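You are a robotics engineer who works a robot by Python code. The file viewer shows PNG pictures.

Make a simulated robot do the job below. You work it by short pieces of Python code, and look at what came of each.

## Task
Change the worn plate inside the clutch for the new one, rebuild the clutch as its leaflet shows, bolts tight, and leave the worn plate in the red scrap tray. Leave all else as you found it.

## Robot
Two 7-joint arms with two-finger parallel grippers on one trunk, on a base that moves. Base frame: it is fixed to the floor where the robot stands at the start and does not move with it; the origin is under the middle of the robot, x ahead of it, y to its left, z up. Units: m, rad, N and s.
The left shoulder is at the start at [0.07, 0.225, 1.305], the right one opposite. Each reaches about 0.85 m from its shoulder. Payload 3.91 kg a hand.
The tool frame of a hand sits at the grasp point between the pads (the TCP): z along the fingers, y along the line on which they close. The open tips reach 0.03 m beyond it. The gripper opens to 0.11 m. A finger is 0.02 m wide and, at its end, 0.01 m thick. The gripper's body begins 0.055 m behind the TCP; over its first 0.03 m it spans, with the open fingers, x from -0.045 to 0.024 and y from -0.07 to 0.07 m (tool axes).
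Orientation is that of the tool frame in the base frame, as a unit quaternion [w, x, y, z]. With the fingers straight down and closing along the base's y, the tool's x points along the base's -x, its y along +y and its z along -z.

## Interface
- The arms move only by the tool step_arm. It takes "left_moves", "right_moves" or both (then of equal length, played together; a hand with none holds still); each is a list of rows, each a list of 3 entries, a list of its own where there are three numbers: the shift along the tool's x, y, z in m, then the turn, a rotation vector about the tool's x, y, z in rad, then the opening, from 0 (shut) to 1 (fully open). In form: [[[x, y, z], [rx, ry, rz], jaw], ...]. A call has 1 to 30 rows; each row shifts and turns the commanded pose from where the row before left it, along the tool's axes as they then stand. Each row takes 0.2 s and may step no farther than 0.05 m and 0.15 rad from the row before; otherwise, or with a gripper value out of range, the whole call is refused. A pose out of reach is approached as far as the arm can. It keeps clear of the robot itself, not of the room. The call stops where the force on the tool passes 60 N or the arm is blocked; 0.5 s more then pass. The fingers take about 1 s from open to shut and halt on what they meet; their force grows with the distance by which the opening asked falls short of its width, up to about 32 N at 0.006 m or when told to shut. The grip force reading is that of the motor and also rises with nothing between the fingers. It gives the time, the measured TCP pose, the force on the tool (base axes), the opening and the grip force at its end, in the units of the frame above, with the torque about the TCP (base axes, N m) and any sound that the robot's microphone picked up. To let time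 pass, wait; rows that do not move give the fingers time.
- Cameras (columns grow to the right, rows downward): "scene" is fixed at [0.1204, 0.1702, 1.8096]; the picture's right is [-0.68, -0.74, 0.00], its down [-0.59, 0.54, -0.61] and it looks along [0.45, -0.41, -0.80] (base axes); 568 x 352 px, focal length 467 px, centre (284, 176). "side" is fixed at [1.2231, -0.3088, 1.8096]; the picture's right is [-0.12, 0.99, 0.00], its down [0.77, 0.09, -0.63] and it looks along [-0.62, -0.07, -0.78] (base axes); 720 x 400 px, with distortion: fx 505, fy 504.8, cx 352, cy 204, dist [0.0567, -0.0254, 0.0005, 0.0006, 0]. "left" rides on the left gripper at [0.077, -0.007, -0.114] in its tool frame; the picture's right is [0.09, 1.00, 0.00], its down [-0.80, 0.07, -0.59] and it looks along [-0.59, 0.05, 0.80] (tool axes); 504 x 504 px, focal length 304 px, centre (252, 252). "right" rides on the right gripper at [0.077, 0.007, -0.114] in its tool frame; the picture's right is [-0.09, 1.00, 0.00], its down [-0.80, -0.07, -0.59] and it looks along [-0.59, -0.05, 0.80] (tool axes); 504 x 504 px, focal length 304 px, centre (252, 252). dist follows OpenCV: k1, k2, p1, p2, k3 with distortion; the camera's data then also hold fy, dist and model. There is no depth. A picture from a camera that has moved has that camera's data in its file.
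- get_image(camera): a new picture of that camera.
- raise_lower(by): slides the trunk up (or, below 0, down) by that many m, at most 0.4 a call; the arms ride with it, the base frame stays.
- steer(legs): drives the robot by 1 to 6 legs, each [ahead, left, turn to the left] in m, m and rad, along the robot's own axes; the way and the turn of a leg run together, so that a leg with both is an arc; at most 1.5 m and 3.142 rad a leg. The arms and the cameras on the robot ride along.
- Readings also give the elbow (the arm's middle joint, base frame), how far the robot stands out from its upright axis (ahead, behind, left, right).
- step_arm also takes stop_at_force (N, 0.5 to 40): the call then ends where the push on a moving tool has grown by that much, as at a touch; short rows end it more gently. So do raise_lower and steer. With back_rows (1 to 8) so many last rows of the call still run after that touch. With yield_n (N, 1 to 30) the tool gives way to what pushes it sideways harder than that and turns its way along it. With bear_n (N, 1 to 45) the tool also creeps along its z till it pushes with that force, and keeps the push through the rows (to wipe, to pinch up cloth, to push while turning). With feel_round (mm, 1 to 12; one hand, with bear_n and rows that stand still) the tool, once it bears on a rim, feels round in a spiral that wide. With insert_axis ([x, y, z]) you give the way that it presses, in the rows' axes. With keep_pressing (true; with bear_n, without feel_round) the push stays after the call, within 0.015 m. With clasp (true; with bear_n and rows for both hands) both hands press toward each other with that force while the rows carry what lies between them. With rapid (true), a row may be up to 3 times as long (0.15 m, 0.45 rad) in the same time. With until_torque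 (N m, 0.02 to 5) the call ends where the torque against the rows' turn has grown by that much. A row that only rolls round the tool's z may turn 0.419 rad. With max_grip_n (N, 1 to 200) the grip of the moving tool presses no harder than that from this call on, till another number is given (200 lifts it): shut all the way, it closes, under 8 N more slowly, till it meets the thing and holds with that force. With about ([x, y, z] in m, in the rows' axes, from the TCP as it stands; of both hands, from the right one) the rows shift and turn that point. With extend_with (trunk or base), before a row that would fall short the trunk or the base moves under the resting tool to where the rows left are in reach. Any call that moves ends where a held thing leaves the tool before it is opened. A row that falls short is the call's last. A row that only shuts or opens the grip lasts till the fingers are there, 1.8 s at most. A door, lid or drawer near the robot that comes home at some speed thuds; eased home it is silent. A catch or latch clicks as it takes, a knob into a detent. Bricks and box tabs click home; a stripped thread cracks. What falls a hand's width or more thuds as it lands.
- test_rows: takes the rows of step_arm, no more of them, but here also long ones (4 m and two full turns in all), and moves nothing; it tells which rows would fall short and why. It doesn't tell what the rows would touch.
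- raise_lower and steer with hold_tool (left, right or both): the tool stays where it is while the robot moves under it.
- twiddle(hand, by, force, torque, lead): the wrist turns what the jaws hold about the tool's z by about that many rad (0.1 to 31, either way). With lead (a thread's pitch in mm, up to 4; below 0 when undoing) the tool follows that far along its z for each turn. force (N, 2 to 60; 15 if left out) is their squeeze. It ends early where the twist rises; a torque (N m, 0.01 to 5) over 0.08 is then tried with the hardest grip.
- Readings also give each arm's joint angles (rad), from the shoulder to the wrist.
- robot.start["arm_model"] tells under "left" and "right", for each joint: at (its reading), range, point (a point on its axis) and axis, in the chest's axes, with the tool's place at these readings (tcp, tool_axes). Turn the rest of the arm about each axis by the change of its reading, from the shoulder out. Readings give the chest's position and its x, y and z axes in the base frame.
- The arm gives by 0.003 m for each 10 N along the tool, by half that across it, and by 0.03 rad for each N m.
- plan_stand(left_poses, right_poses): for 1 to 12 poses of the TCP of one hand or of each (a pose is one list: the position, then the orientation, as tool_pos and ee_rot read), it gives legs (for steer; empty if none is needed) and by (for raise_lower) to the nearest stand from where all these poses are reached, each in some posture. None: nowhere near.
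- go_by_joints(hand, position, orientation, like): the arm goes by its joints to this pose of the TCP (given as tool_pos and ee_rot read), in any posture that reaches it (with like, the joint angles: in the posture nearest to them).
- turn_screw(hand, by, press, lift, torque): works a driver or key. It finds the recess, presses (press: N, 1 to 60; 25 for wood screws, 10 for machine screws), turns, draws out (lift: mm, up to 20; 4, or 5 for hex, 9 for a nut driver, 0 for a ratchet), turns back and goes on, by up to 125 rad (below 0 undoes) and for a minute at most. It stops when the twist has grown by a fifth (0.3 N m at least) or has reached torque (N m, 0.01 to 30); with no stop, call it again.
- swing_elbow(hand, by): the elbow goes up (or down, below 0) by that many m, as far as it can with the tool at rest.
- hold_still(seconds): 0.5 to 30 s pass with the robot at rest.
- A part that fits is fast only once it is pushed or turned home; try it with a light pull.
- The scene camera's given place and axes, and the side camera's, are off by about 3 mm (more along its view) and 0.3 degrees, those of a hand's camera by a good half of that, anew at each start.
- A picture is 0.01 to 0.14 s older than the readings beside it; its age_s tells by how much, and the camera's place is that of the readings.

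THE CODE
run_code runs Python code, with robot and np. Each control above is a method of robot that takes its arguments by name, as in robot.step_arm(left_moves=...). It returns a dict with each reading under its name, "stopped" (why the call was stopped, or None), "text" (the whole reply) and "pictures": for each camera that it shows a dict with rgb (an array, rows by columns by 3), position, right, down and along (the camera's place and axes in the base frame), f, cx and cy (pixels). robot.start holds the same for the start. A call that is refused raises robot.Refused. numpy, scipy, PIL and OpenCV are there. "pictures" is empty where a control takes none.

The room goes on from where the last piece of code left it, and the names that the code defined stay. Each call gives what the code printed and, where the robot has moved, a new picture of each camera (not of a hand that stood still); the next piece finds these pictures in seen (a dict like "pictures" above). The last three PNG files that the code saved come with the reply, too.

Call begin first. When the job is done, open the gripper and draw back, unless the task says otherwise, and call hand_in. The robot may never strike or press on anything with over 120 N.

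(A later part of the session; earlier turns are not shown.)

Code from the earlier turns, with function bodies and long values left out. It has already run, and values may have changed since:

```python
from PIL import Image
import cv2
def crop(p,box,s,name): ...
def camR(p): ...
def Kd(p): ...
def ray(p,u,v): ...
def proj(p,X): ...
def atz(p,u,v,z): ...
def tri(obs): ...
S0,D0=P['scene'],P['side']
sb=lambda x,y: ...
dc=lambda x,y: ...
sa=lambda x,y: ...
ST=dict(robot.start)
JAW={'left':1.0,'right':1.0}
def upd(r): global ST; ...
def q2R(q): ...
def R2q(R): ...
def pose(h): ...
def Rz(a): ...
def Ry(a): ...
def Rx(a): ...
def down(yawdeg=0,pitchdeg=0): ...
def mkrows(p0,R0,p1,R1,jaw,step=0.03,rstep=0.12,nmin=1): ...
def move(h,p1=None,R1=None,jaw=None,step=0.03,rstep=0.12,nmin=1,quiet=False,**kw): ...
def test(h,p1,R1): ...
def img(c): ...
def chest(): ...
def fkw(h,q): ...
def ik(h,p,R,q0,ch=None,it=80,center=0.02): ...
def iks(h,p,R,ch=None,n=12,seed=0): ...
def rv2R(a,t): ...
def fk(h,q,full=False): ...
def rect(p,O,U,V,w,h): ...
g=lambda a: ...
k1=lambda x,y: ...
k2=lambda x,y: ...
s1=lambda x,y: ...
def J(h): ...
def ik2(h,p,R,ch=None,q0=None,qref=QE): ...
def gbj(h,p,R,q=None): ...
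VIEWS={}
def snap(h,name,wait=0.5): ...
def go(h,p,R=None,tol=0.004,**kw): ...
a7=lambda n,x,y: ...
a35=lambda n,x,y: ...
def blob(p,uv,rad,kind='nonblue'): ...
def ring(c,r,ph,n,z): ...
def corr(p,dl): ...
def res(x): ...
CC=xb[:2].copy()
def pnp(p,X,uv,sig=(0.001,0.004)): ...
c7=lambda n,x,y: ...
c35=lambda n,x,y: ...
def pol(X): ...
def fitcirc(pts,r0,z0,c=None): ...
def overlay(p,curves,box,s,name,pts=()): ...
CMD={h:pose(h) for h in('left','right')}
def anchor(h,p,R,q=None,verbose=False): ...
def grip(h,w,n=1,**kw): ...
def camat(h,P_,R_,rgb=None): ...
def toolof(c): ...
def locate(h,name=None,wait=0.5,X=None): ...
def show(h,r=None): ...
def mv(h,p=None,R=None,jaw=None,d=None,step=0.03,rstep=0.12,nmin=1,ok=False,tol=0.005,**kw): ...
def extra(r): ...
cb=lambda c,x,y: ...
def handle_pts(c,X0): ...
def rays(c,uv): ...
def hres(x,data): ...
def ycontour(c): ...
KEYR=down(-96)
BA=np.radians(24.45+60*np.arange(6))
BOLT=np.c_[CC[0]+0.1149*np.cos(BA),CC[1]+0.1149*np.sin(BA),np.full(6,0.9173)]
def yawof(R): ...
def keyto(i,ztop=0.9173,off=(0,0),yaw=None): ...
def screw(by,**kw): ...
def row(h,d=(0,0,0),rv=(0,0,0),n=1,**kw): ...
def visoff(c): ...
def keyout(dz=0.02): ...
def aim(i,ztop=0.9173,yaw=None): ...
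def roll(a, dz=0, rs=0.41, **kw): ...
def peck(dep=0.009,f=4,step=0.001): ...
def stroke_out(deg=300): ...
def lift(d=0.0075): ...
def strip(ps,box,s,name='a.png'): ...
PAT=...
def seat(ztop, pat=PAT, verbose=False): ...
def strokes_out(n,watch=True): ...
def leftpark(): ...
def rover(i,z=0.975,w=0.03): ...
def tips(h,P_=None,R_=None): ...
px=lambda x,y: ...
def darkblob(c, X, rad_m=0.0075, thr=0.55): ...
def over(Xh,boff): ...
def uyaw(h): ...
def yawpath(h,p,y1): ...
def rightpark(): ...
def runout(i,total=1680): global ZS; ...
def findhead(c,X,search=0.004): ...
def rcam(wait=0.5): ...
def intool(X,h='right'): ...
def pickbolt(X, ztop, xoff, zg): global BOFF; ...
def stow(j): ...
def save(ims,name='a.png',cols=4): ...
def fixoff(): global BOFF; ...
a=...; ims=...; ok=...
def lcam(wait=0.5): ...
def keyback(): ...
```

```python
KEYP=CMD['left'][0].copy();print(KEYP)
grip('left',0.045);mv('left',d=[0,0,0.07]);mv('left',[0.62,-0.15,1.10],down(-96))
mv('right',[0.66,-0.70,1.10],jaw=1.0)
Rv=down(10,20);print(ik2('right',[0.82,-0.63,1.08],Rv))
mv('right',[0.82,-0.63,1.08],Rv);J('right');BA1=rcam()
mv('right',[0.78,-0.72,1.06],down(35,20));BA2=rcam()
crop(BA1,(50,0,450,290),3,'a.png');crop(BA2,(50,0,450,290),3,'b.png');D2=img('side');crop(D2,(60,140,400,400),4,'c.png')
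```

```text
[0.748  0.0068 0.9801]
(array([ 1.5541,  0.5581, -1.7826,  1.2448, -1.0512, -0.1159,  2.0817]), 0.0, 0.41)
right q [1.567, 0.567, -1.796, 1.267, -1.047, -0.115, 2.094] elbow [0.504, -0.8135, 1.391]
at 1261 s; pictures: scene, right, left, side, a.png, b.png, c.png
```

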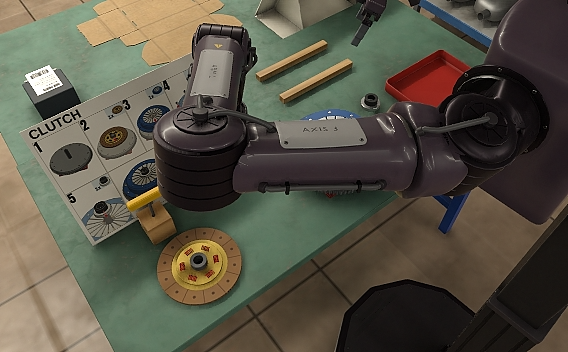

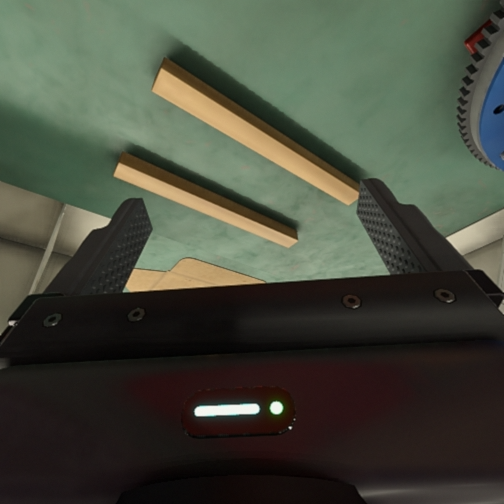

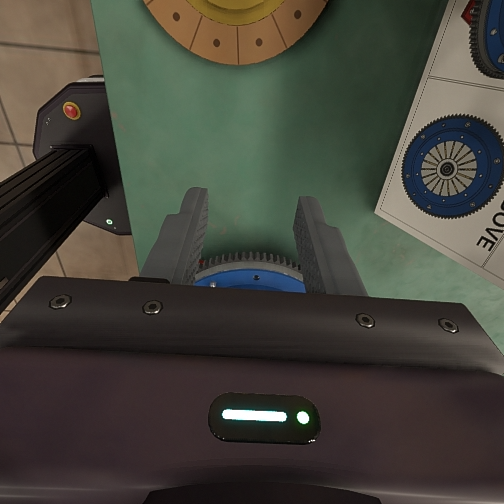

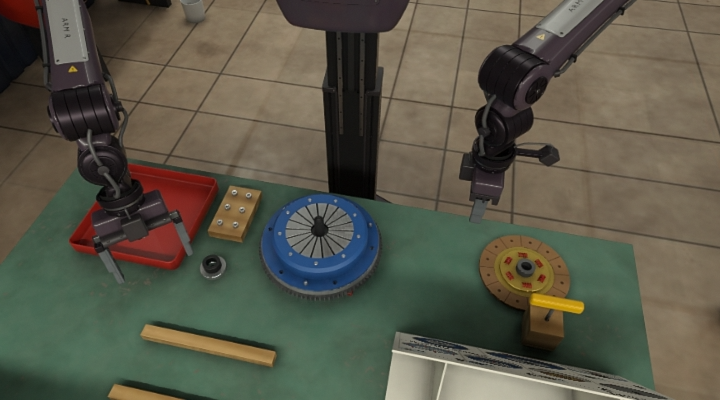

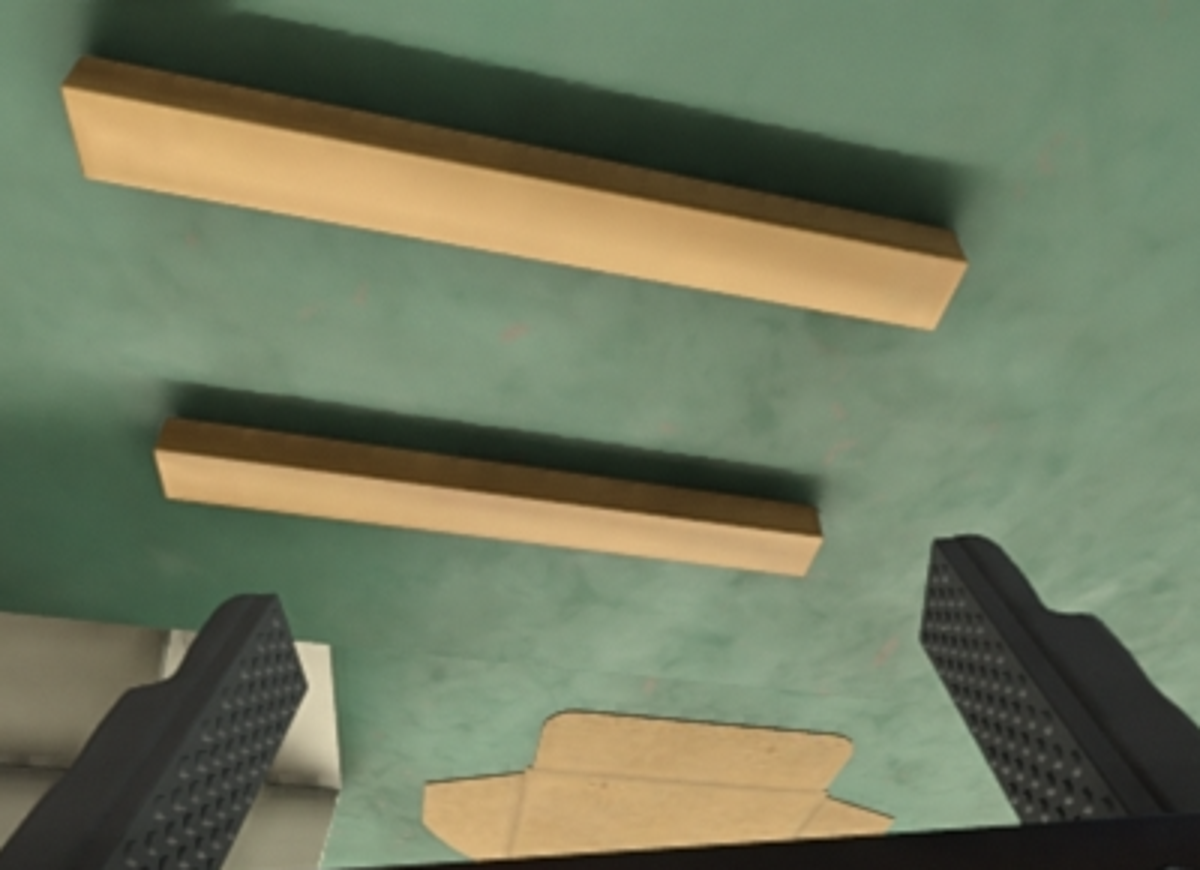

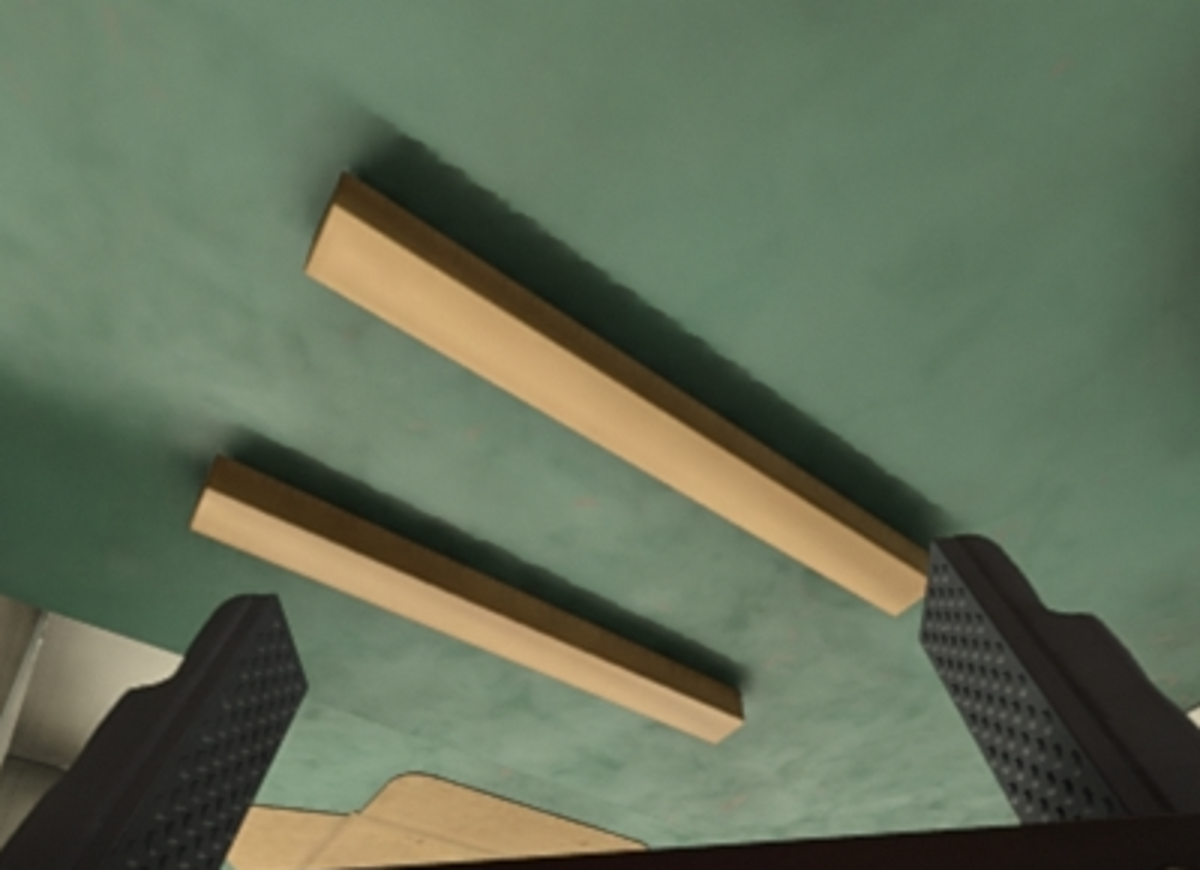

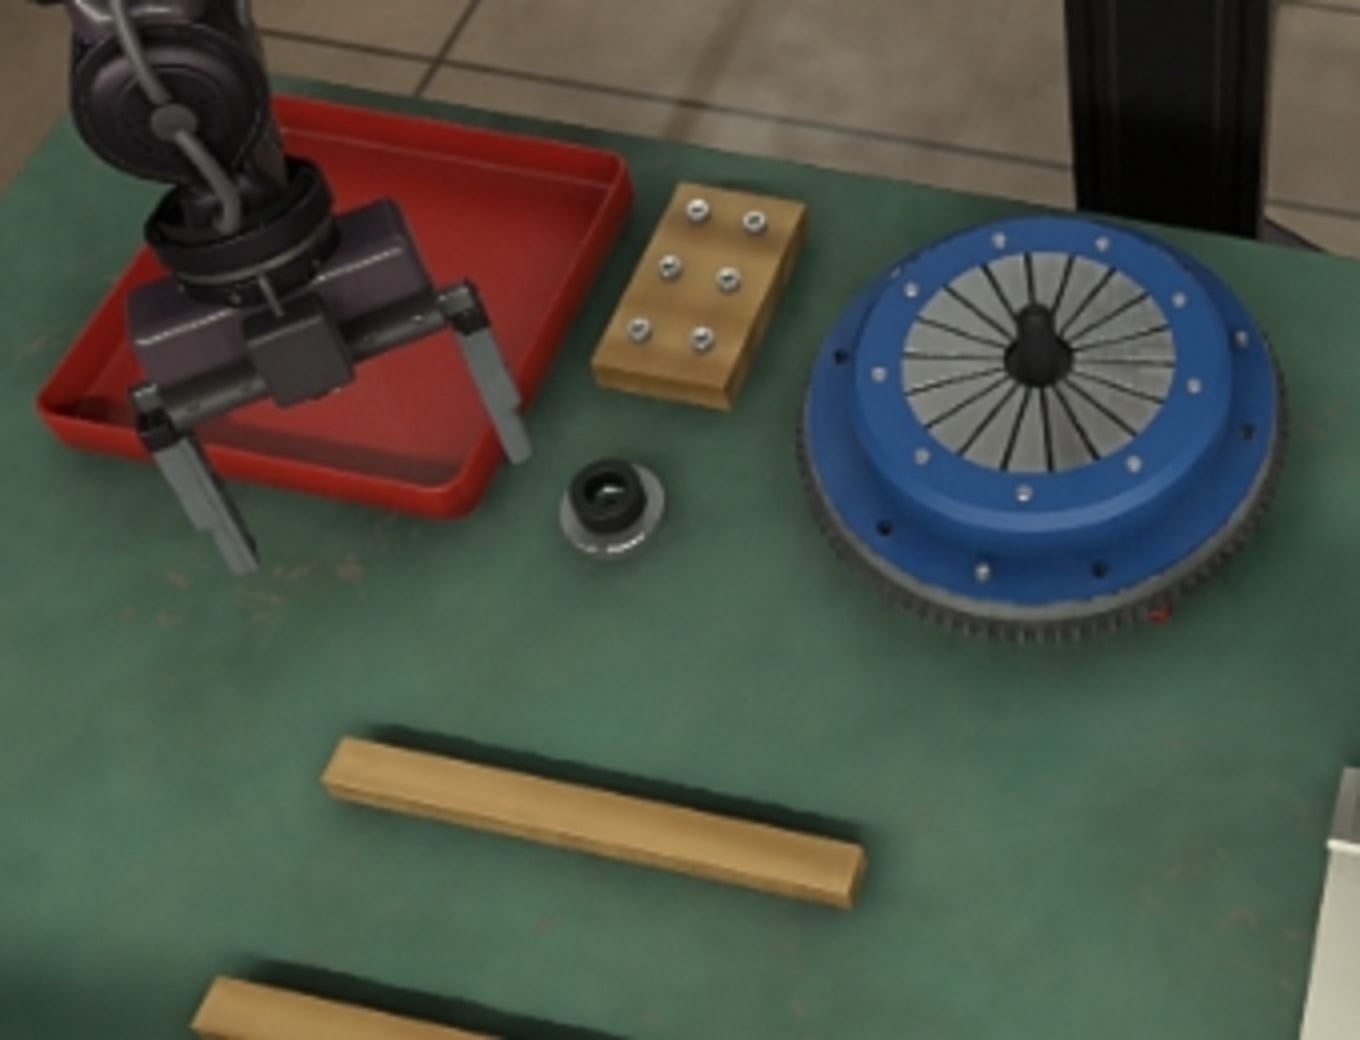

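```python
b1=lambda x,y:(BA1,50+(x+.5)/3-.5,(y+.5)/3-.5);b2=lambda x,y:(BA2,50+(x+.5)/3-.5,(y+.5)/3-.5)
pts=[]
for a,b in [((62,86),(333,205)),((86,178),(305,272)),((934,330),(896,617)),((154,449),(207,486)),((166,497),(190,526)),((823,537),(744,718)),((805,576),(715,743)),((83,56),(344,173))]:
    X,e=tri([b1(*a),b2(*b)]);print(X,e);pts.append(X)
zb=np.mean([p[2] for p in pts[:7]]);cs=[atz(*b1(*a),zb) for a in[(62,86),(968,262),(166,497),(805,576)]];BC=np.mean(cs,0);print('centre',BC,cs)
# column front
print('column',tri([(D0,451,203),(VIEWS['L1'],0,0)])[0] if 0 else '', atz(D0,451,203,0.2),atz(D0,493,207,0.2),atz(D0,451,203,0.25),atz(D0,451,203,0.3))
U=np.array([np.cos(BA[1]),np.sin(BA[1]),0])
for rx,ry,H in[(0.30,-0.53,1.36),(0.32,-0.53,1.36),(0.32,-0.53,1.40)]:
    ch=(np.array([rx+0.003,ry,H]),np.eye(3));print(rx,ry,H)
    for c_,z in[(CC,0.942),(CC,1.04),(BC[:2],1.0),(BC[:2],0.905)]:
        for h,s in(('left',1),('right',-1)):
            print('  ',h,z,*ik2(h,np.r_[c_,z]+s*0.112*U,down(84.45-180*(s>0)),ch))
```

```text
[ 0.8304 -0.7716  0.8677] [0.0011, 0.0011]
[ 0.8532 -0.7734  0.8683] [0.0007, 0.0007]
[ 0.879  -0.5029  0.8697] [0.0001, 0.0001]
[ 0.949  -0.7831  0.869 ] [0.0007, 0.0007]
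[ 0.9713 -0.785   0.8699] [0.0006, 0.0006]
[ 0.9786 -0.5115  0.865 ] [0.0004, 0.0004]
[ 1.001  -0.5138  0.8675] [0.0002, 0.0002]
[ 0.8298 -0.7709  0.8491] [0.0011, 0.0011]
centre [ 0.9143 -0.6427  0.8682] [array([ 0.829 , -0.771 ,  0.8682]), array([ 0.856 , -0.5003,  0.8682]), array([ 0.9721, -0.7855,  0.8682]), array([ 1.    , -0.5141,  0.8682])]
column  [-0.1163 -0.0614  0.2   ] [-0.1154  0.1067  0.2   ] [-0.0747 -0.069   0.25  ] [-0.0331 -0.0767  0.3   ]
0.3 -0.53 1.36
   left 0.942 [ 1.4231  0.8821 -2.0077  2.1188 -1.1366 -0.3573  1.0814] 0.0 0.33
   right 0.942 [ 1.49    0.2689 -2.0609  1.9853 -1.1226 -0.2684  1.7704] 0.0 0.34
   left 1.04 [ 1.8497  0.8925 -2.1183  2.325  -1.2144 -0.0892  1.2713] 0.0 0.19
   right 1.04 [ 1.8346  0.2681 -2.0199  2.1851 -1.1163  0.002   1.9558] 0.0 0.33
   left 1.0 [ 1.1657 -0.2287 -0.3422  0.2749 -1.0657 -1.3128 -0.2731] 0.0 0.17
   right 1.0 [ 1.5898  0.4187 -2.0255  1.0029 -1.1968  0.2529  0.7244] 0.0 0.27
   left 0.905 [ 0.9795 -0.2833 -0.2883  0.2759 -0.294  -1.2702 -0.994 ] 0.0001 0.12
   right 0.905 [ 1.3115  0.3141 -1.845   0.6908 -1.1549  0.1082  0.5301] 0.0 0.31
0.32 -0.53 1.36
   left 0.942 [ 1.4023  0.905  -2.012   2.1751 -1.1411 -0.4011  1.1085] 0.0 0.32
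   right 0.942 [ 1.4852  0.2526 -2.0738  2.0339 -1.1251 -0.299   1.8304] 0.0 0.34
   left 1.04 [ 1.8396  0.9136 -2.1157  2.3897 -1.2267 -0.1206  1.3132] 0.0001 0.12
   right 1.04 [ 1.835   0.2487 -2.0146  2.2385 -1.116  -0.0199  2.0238] 0.0 0.27
   left 1.0 [ 1.5221 -0.2559 -2.1895  0.5022 -1.2072  0.4971  0.7687] 0.0002 0.15
   right 1.0 [ 1.6087  0.4896 -2.0205  1.1442 -1.1874  0.2083  0.7836] 0.0 0.28
   left 0.905 [ 0.9891 -0.2219 -0.4494  0.3084 -0.7659 -1.1965 -0.507 ] 0.0 0.18
   right 0.905 [ 1.328   0.4091 -1.8557  0.8827 -1.136   0.0643  0.6163] 0.0 0.33
0.32 -0.53 1.4
   left 0.942 [ 1.2369  0.8928 -1.9521  2.0683 -1.0821 -0.4781  0.9994] 0.0 0.38
   right 0.942 [ 1.3371  0.2711 -2.0618  1.927  -1.1155 -0.3958  1.7159] 0.0 0.35
   left 1.04 [ 1.6615  0.9105 -2.0878  2.3119 -1.1983 -0.2497  1.2426] 0.0 0.2
   right 1.04 [ 1.6973  0.2401 -2.0539  2.1661 -1.1206 -0.1403  1.9598] 0.0 0.35
   left 1.0 [ 1.1207 -0.2078 -0.5405  0.2866 -1.1466 -1.1338 -0.1321] 0.0 0.19
   right 1.0 [ 1.4912  0.4668 -1.9574  1.0545 -1.1662  0.1438  0.7273] 0.0 0.3
   left 0.905 [ 0.9102 -0.2815 -0.3279  0.2732 -0.2584 -1.202  -1.0069] 0.0002 0.12
   right 0.905 [ 1.209   0.3369 -1.7609  0.7015 -1.1132  0.0101  0.4961] 0.0 0.35
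at 1261 s; pictures: none, as the robot has not moved
```

```python
def drive(x,y):
    rx,ry,th=ST['robot x, y, heading'];d=Rz(-th)@np.array([x-rx,y-ry,0])
    r=upd(robot.steer(legs=[[float(d[0]),float(d[1]),float(-th)]]));extra(r);print(r['stopped'],ST['robot x, y, heading'],ST['chest position'])
    for h in CMD: CMD[h]=pose(h)
mv('right',[0.52,-0.62,1.10],down(84.45));mv('left',[0.52,-0.22,1.10],down(-95.55))
drive(0.325,-0.57);show('left');show('right')
```

```text
None [0.323, -0.5687, -0.003] [0.3298, -0.5717, 1.396]
left t 1267.5 [ 0.6737 -0.3453  1.0992] z [-0.001  0.001] yaw -95.6 F [0.7, 0.3, -0.3] T [0.02, 0.04, 0.0] w 0.0458 g 0.0 stop 
right t 1267.5 [ 0.6723 -0.7456  1.0994] z [0.    0.003] yaw 84.2 F [-0.1, 0.0, -0.4] T [0.04, 0.01, 0.01] w 0.1098 g 0.1 stop
at 1267 s; pictures: scene, right, left, side
```

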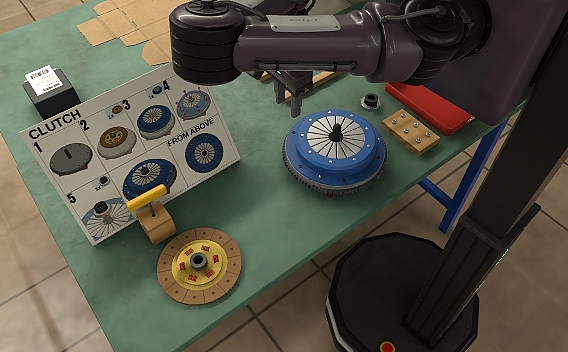

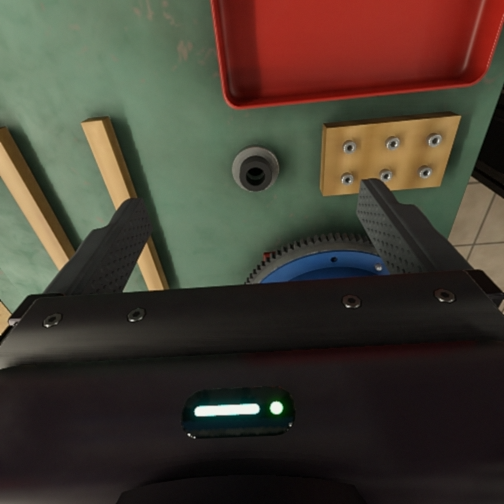

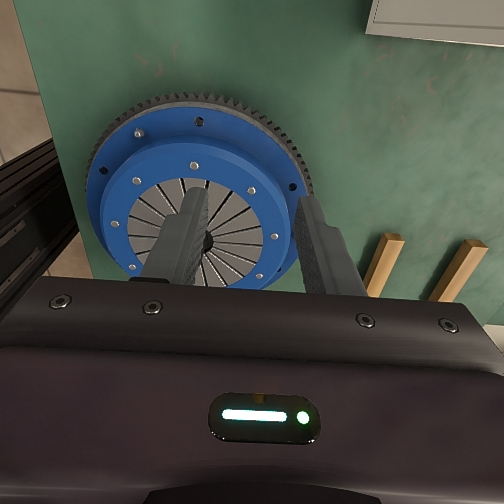

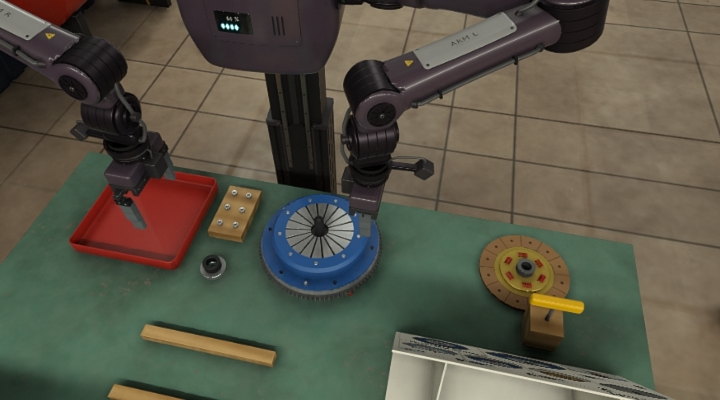

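```python
TOE=0.02;RG=0.1071
TN=np.array([-U[1],U[0],0])
def clasp_pose(c,z,gap=0.0,ang=0.0):
    u=Rz(ang)@U;t=np.array([-u[1],u[0],0]);out={}
    for h,s in(('left',1),('right',-1)):
        R=Rz(ang)@down(84.45-180*(s>0));R=R@Ry(-TOE)   # tips lean toward -x of the tool (inward)
        out[h]=(np.r_[c[:2],z]+s*(RG+gap)*u,R)
    return out
def mv2(T=None,d=None,step=0.02,nmin=1,ok=False,jaw=None,**kw):
    if T is None: T={h:(CMD[h][0]+np.array(d,float),CMD[h][1]) for h in CMD}
    if jaw is not None: JAW['left']=JAW['right']=jaw
    n=max(len(mkrows(*CMD[h],*T[h],JAW[h],step,0.12,nmin)) for h in CMD)
    rows={h:mkrows(*CMD[h],*T[h],JAW[h],9,9,n) for h in CMD}
    for i in range(0,n,30):
        r=upd(robot.step_arm(left_moves=rows['left'][i:i+30],right_moves=rows['right'][i:i+30],**kw));extra(r)
        if r['stopped']: break
    e=max(np.linalg.norm(pose(h)[0]-T[h][0]) for h in CMD)
    bad=r['stopped'] or e>(0.012 if kw.get('clasp') else 0.005)
    for h in CMD: CMD[h]=(pose(h)[0],T[h][1]) if bad else (T[h][0].copy(),T[h][1].copy())
    if bad and not ok: show('left');show('right');J('left');J('right');raise RuntimeError('mv2 %.4f %s'%(e,r['stopped']))
    return r
T=clasp_pose(CC,1.04,0.004);print(T['left'][1][:,2],T['right'][1][:,2])
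for h in T: grip(h,0.064);anchor(h,*T[h],verbose=True)
cl=locate('left');cr=locate('right')
mv2(clasp_pose(BC,1.03,0.004));J('left');J('right')
mv2(clasp_pose(BC,0.915,0.004));J('left');J('right');print(ST['chest position'])
```

```text
[-0.0019 -0.0199 -0.9998] [ 0.0019  0.0199 -0.9998]
left t 1269.8 [ 0.6233 -0.3423  1.0418] z [-0.001 -0.02 ] yaw -95.4 F [-0.3, 0.4, 0.2] T [0.01, 0.0, -0.02] w 0.0643 g 0.1 stop 
left q [1.728, 1.138, -2.121, 2.368, -1.215, -0.232, 1.073] elbow [0.5362, -0.0806, 1.4014]
right t 1275.9 [ 0.6017 -0.5615  1.0404] z [0.001 0.023] yaw 84.4 F [-0.6, 0.0, 0.1] T [0.05, 0.03, 0.0] w 0.0637 g 0.0 stop 
right q [1.728, 0.103, -2.009, 2.112, -1.11, -0.087, 2.051] elbow [0.6893, -0.8091, 1.4264]
left n 1 vis-cmd mm [0. 0. 0.] mrad [ 0.  0. -0.] read-cmd [-1.117   0.4693 -1.    ]
right n 2 vis-cmd mm [-0.1711  0.4344 -0.0599] mrad [0.846  0.0181 0.9577] read-cmd [-0.6271  0.8276  0.5   ]
left q [1.583, -0.005, -2.054, 0.827, -1.194, 0.34, 0.801] elbow [0.6923, -0.3643, 1.3867]
right q [1.724, 0.394, -2.21, 1.244, -1.035, 0.321, 0.986] elbow [0.6744, -0.8976, 1.4206]
left q [1.276, -0.251, -2.337, 0.311, -1.004, 0.529, 0.74] elbow [0.6623, -0.4368, 1.2891]
right q [1.44, 0.29, -2.201, 0.965, -0.915, 0.26, 0.897] elbow [0.68, -0.8663, 1.3379]
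[0.3304, -0.5714, 1.3884]
at 1284 s; pictures: scene, right, left, side
```

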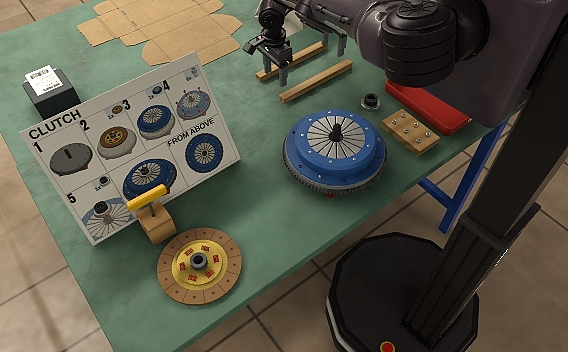

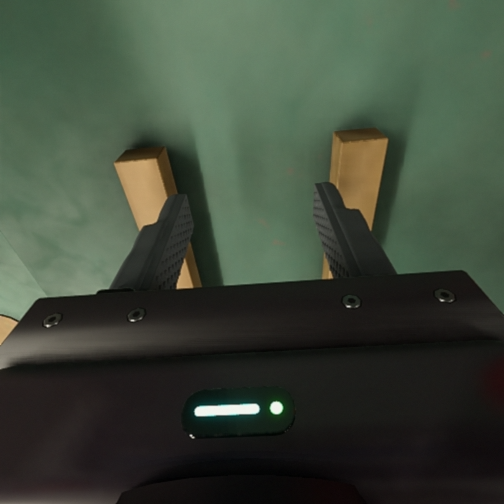

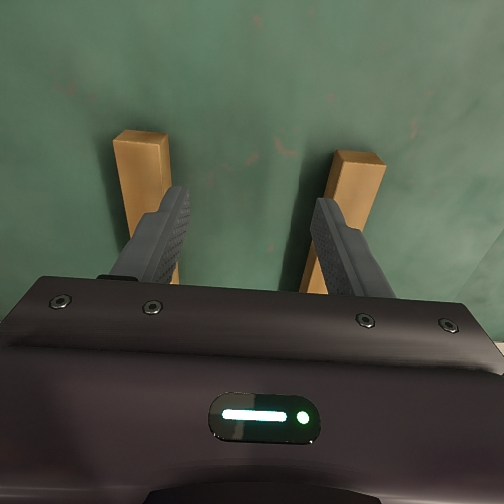

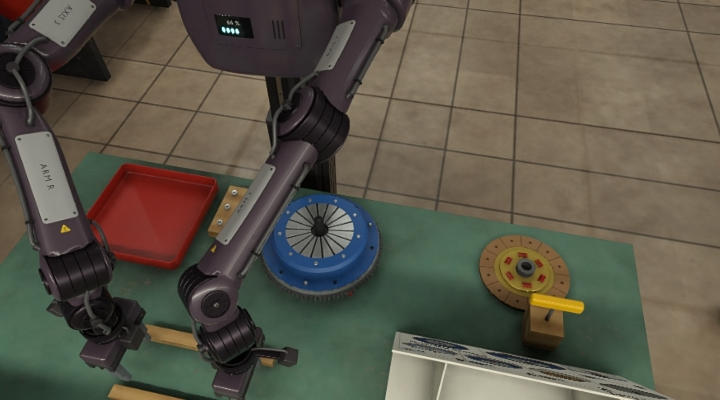

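```python
mv2(clasp_pose(BC,1.03,0.004));mv2(clasp_pose(CC,1.03,0.004));J('left');J('right')
T=clasp_pose(CC,1.01,0.004)
for h in T: anchor(h,*T[h])
mv2(clasp_pose(CC,0.98,0.004))
r=mv2(clasp_pose(CC,0.9425,0.004),step=0.004,stop_at_force=5,ok=True);show('left');show('right');print(ST['chest position'])
cl=lcam();cr=rcam(0)
cur=[ring(CC,0.1022,0,120,0.9093),ring(CC,0.127,0,120,0.9093)]
Image.fromarray(np.hstack([overlay(cl,cur,(130,120,380,300),3,None,tips('left')),overlay(cr,cur,(130,120,380,300),3,None,tips('right'))])).save('a.png')
```

```text
left q [1.62, 1.143, -2.061, 2.337, -1.208, -0.281, 1.04] elbow [0.5343, -0.0807, 1.3965]
right q [1.552, 0.155, -1.927, 2.066, -1.239, -0.195, 1.974] elbow [0.6911, -0.8245, 1.3819]
left t 1297.5 [ 0.6236 -0.3411  0.9433] z [-0.002 -0.018] yaw -95.6 F [0.2, -0.4, 0.2] T [0.02, -0.02, -0.01] w 0.0643 g 0.0 stop 
right t 1297.5 [ 0.6021 -0.5624  0.9426] z [0.003 0.024] yaw 84.4 F [0.1, 0.3, -0.2] T [-0.01, 0.03, 0.01] w 0.0637 g 0.0 stop 
[0.3282, -0.569, 1.3945]
at 1298 s; pictures: scene, right, left, side, a.png
```

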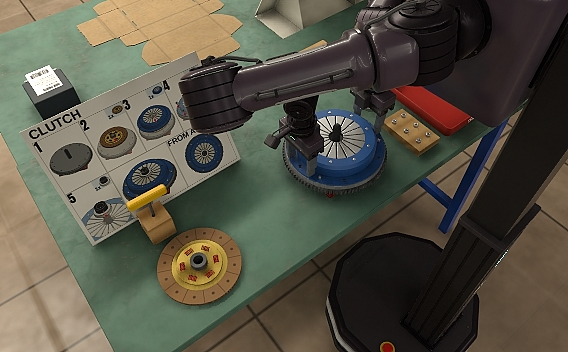

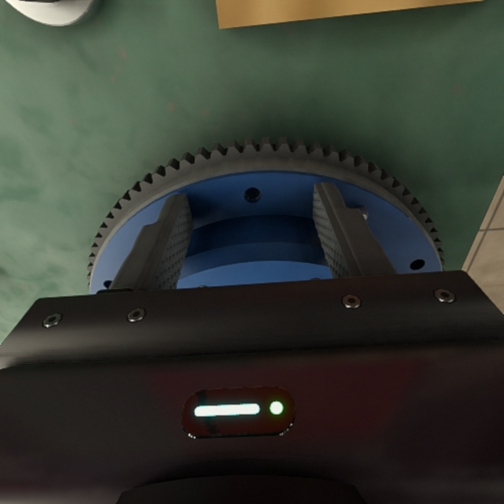

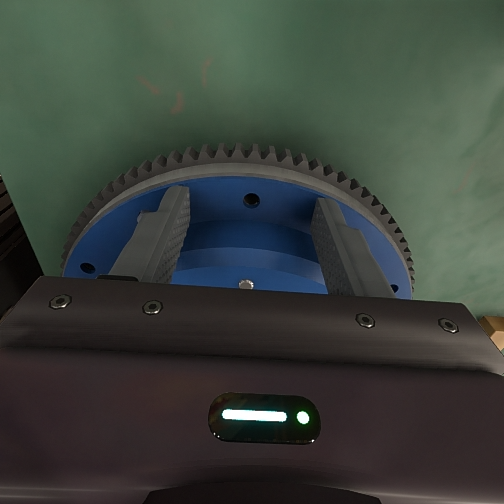

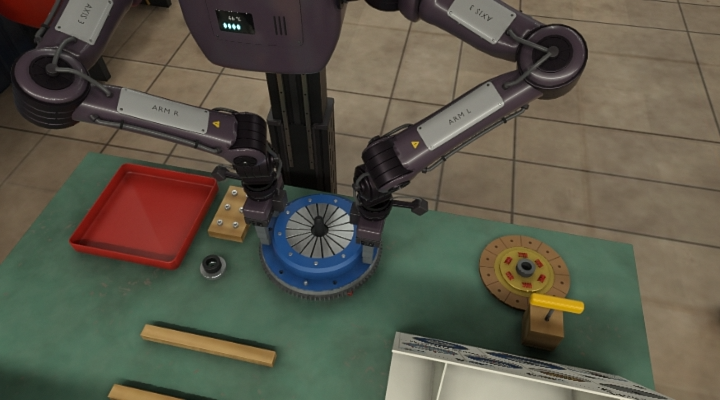

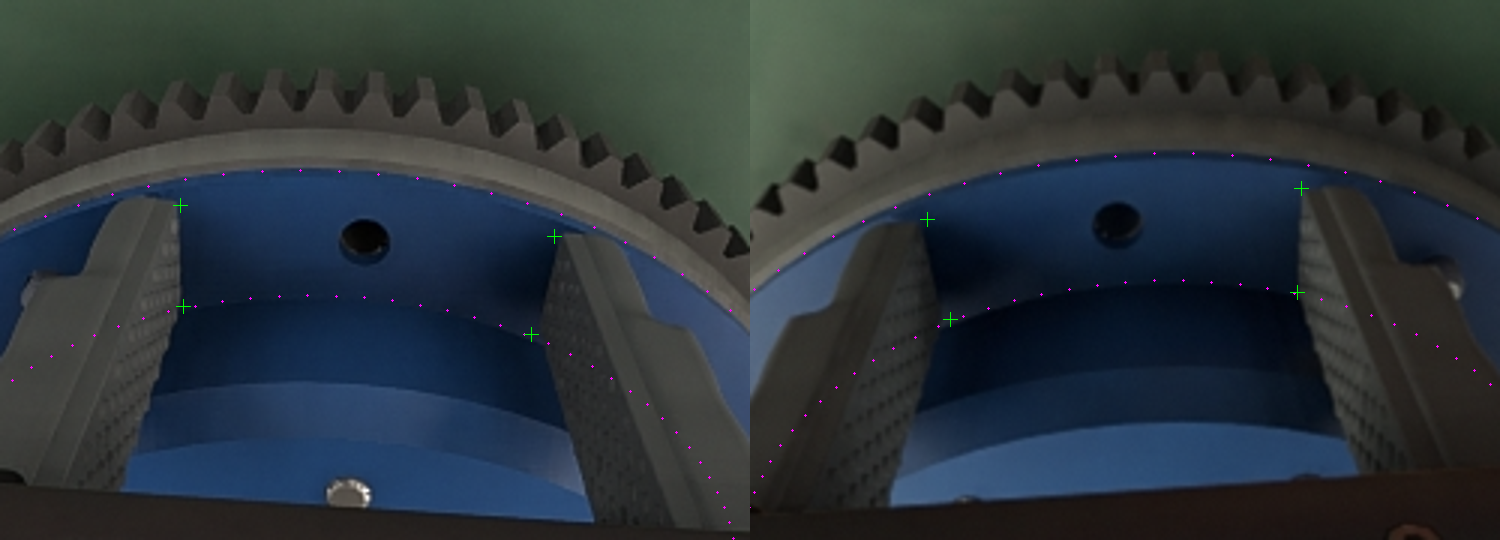

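```python
def both():
    pl,Rl=pose('left');pr,Rr=pose('right')
    print('t',ST['time'],'mid',(pl+pr)/2,'sep %.4f dz %.4f ang %.2f'%(np.linalg.norm(pl-pr),pl[2]-pr[2],np.degrees(np.arctan2(*(pl-pr)[1::-1]))),'FL',ST['left_force'],'FR',ST['right_force'],'sum',np.round(np.add(ST['left_force'],ST['right_force']),1),'TL',ST['left_ft_torque'],'TR',ST['right_ft_torque'],'w',ST['left_gripper_width'],ST['right_gripper_width'],'toe',round(-Rl[:,2]@U,3),round(Rr[:,2]@U,3),(ST['stopped'] or '')[:80])
mv2(clasp_pose(CC,0.9425,0.001),nmin=2);both()
ABOUT=lambda:[float(x) for x in CMD['right'][1].T@((CMD['left'][0]-CMD['right'][0])/2)]
r=mv2(d=[0,0,0],nmin=8,bear_n=15,clasp=True,about=ABOUT());both()
r=mv2(d=[0,0,0],nmin=8,bear_n=35,clasp=True,about=ABOUT());both()
```

```text
t 1298.9 mid [ 0.6132 -0.4517  0.9441] sep 0.2166 dz 0.0011 ang 84.62 FL [-1.4, -0.5, 0.4] FR [-0.4, -0.3, 0.2] sum [-1.8 -0.8  0.6] TL [0.03, 0.0, -0.01] TR [-0.02, 0.01, 0.03] w 0.0643 0.0637 toe 0.018 0.023 
t 1300.7 mid [ 0.6136 -0.4524  0.9429] sep 0.2135 dz 0.0014 ang 84.19 FL [3.3, 12.7, 0.5] FR [-3.3, -15.0, 2.5] sum [ 0.  -2.3  3. ] TL [0.36, 0.08, -0.21] TR [-0.31, 0.05, 0.01] w 0.064 0.0637 toe 0.0 0.003 
t 1302.6 mid [ 0.6136 -0.4525  0.943 ] sep 0.2132 dz 0.0014 ang 84.19 FL [4.6, 35.8, 3.8] FR [-4.2, -37.6, 9.3] sum [ 0.4 -1.8 13.1] TL [0.14, -0.05, -0.36] TR [-0.14, 0.09, -0.04] w 0.064 0.0637 toe -0.007 -0.01
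at 1303 s; pictures: scene, right, left, side
```

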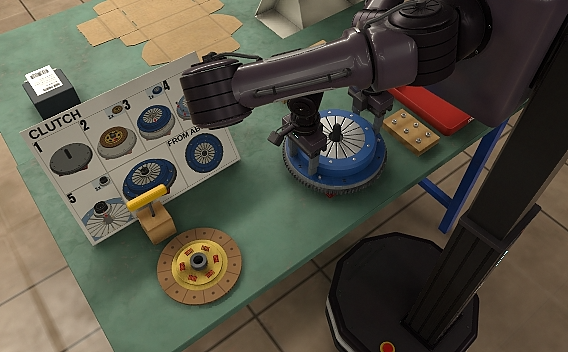

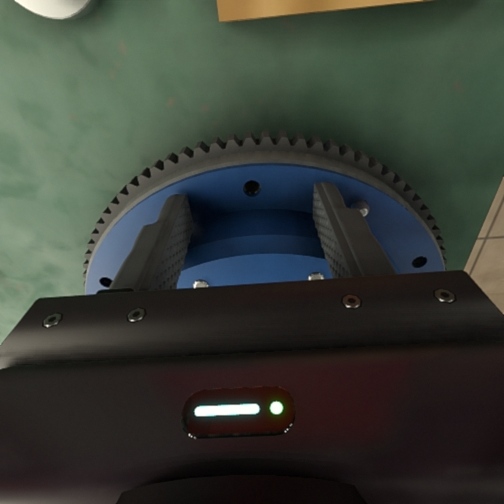

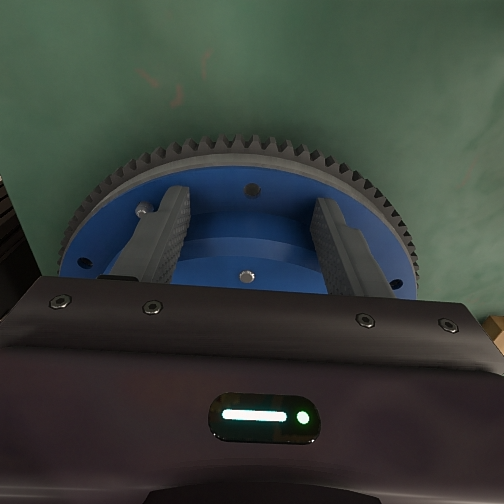

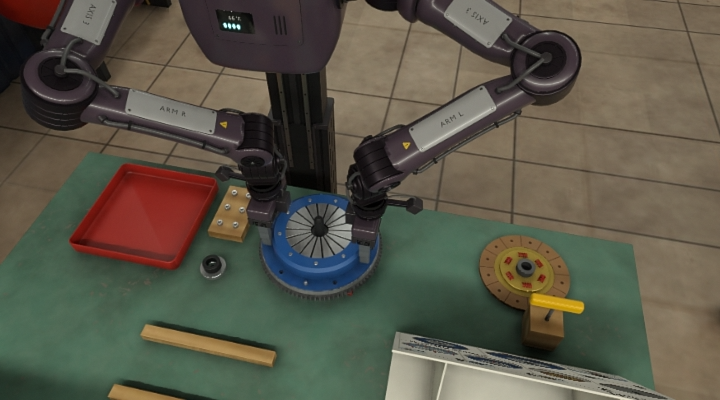

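```python
CL0=lcam(0);CR0=rcam(0)
def carry(d,step=0.01,f=35,nmin=1,**kw):
    r=mv2(d=d,step=step,nmin=nmin,bear_n=f,clasp=True,about=ABOUT(),**kw);both();return r
for k in range(5):
    carry([0,0,0.002],nmin=2)
    if ST['left_force'][2]+ST['right_force'][2]<-45: break
a=lcam(0);b=rcam(0)
Image.fromarray(np.vstack([np.hstack([overlay(c,[],(130,120,380,300),3,None) for c in cs]) for cs in((CL0,CR0),(a,b))])).save('a.png')
```

```text
t 1303.3 mid [ 0.6136 -0.4525  0.943 ] sep 0.2132 dz 0.0014 ang 84.19 FL [5.8, 34.9, -2.6] FR [-3.7, -33.9, 5.7] sum [2.1 1.  3.1] TL [0.21, -0.11, -0.36] TR [-0.14, -0.04, 0.05] w 0.064 0.0637 toe -0.007 -0.009 
t 1304.0 mid [ 0.6136 -0.4524  0.943 ] sep 0.2132 dz 0.0014 ang 84.19 FL [3.8, 34.3, -7.6] FR [-5.1, -33.9, -1.4] sum [-1.3  0.4 -9. ] TL [0.23, -0.15, -0.37] TR [-0.17, 0.03, 0.02] w 0.064 0.0637 toe -0.01 -0.013 
t 1304.8 mid [ 0.6133 -0.4527  0.9429] sep 0.2121 dz 0.0011 ang 84.48 FL [4.3, 34.4, -11.2] FR [-2.1, -32.8, -7.3] sum [  2.2   1.6 -18.5] TL [0.34, -0.01, -0.3] TR [-0.23, -0.02, 0.25] w 0.0642 0.0637 toe -0.014 -0.017 
t 1305.4 mid [ 0.6136 -0.4526  0.944 ] sep 0.2111 dz -0.0004 ang 84.62 FL [3.5, 35.6, -14.6] FR [-4.3, -35.3, -10.5] sum [ -0.8   0.3 -25.1] TL [0.37, -0.23, -0.25] TR [-0.31, -0.08, 0.14] w 0.0642 0.0637 toe -0.013 -0.018 
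t 1306.0 mid [ 0.6131 -0.4523  0.9457] sep 0.2101 dz 0.0010 ang 85.49 FL [4.7, 34.0, -15.9] FR [-3.3, -34.4, -15.6] sum [  1.4  -0.4 -31.5] TL [0.36, -0.16, -0.33] TR [-0.3, 0.06, 0.2] w 0.0642 0.0639 toe -0.013 -0.02
at 1306 s; pictures: scene, side, a.png
```

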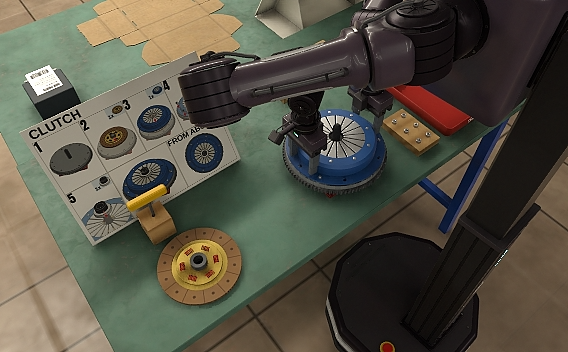

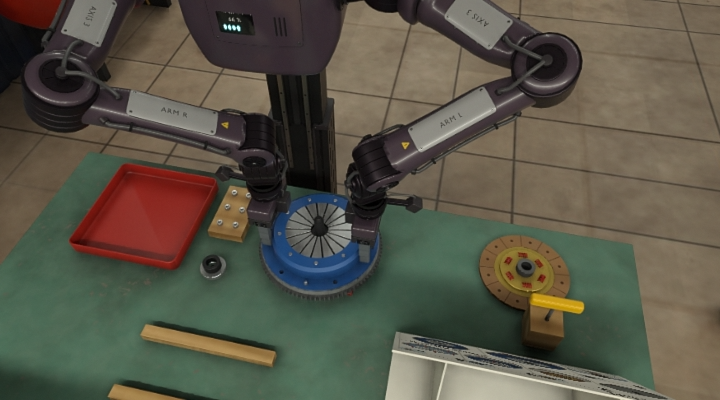

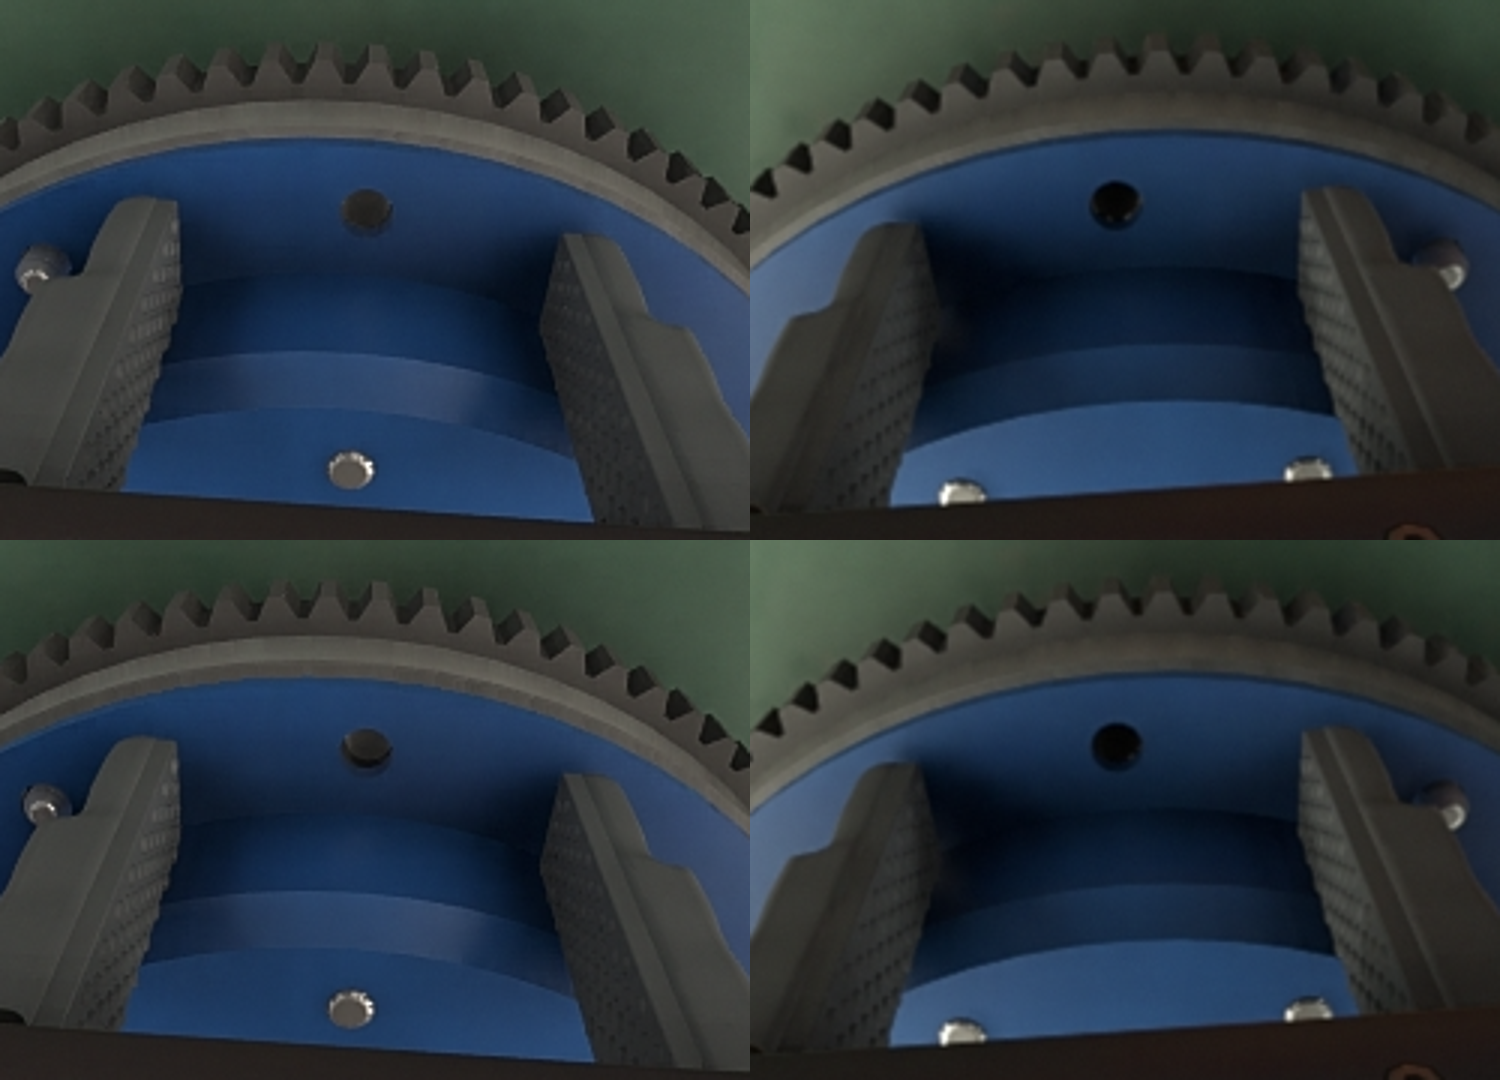

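```python
carry([0,0,0],nmin=4,f=43)
for k in range(4):
    carry([0,0,0.002],nmin=2,f=43)
    if ST['left_force'][2]+ST['right_force'][2]<-48: break
def cmp2(ref=None):
    a=lcam(0);b=rcam(0)
    Image.fromarray(np.vstack([np.hstack([overlay(c,[],(130,120,380,300),3,None) for c in cs]) for cs in(ref or (CL0,CR0),(a,b))])).save('a.png')
cmp2()
```

```text
t 1307.1 mid [ 0.6132 -0.4524  0.9453] sep 0.2099 dz 0.0012 ang 85.46 FL [6.2, 43.9, -13.5] FR [-4.8, -43.0, -13.2] sum [  1.4   0.9 -26.7] TL [0.38, -0.13, -0.29] TR [-0.37, 0.01, 0.17] w 0.0642 0.0639 toe -0.021 -0.029 
t 1307.9 mid [ 0.6139 -0.4527  0.9457] sep 0.2112 dz 0.0020 ang 84.76 FL [5.1, 43.7, -14.8] FR [-3.7, -42.7, -15.9] sum [  1.4   1.  -30.7] TL [0.42, -0.15, -0.28] TR [-0.36, 0.02, 0.15] w 0.0642 0.0639 toe -0.022 -0.029 
t 1308.7 mid [ 0.6139 -0.453   0.9475] sep 0.2113 dz 0.0027 ang 84.70 FL [6.4, 42.6, -13.8] FR [-5.0, -41.3, -15.4] sum [  1.4   1.3 -29.2] TL [0.44, 0.04, -0.33] TR [-0.39, -0.14, 0.11] w 0.0643 0.0642 toe -0.022 -0.029 
t 1309.6 mid [ 0.613  -0.4532  0.9506] sep 0.2129 dz 0.0016 ang 85.02 FL [5.4, 42.5, -14.4] FR [-5.6, -43.4, -15.0] sum [ -0.2  -0.9 -29.4] TL [0.39, -0.09, -0.26] TR [-0.36, 0.08, 0.21] w 0.0643 0.0642 toe -0.021 -0.027 
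t 1310.3 mid [ 0.613  -0.4531  0.9523] sep 0.2094 dz 0.0038 ang 85.40 FL [5.2, 42.9, -13.5] FR [-4.5, -43.1, -14.2] sum [  0.7  -0.2 -27.7] TL [0.36, -0.11, -0.15] TR [-0.36, 0.03, 0.31] w 0.0643 0.0642 toe -0.022 -0.029
at 1310 s; pictures: scene, right, left, side, a.png
```

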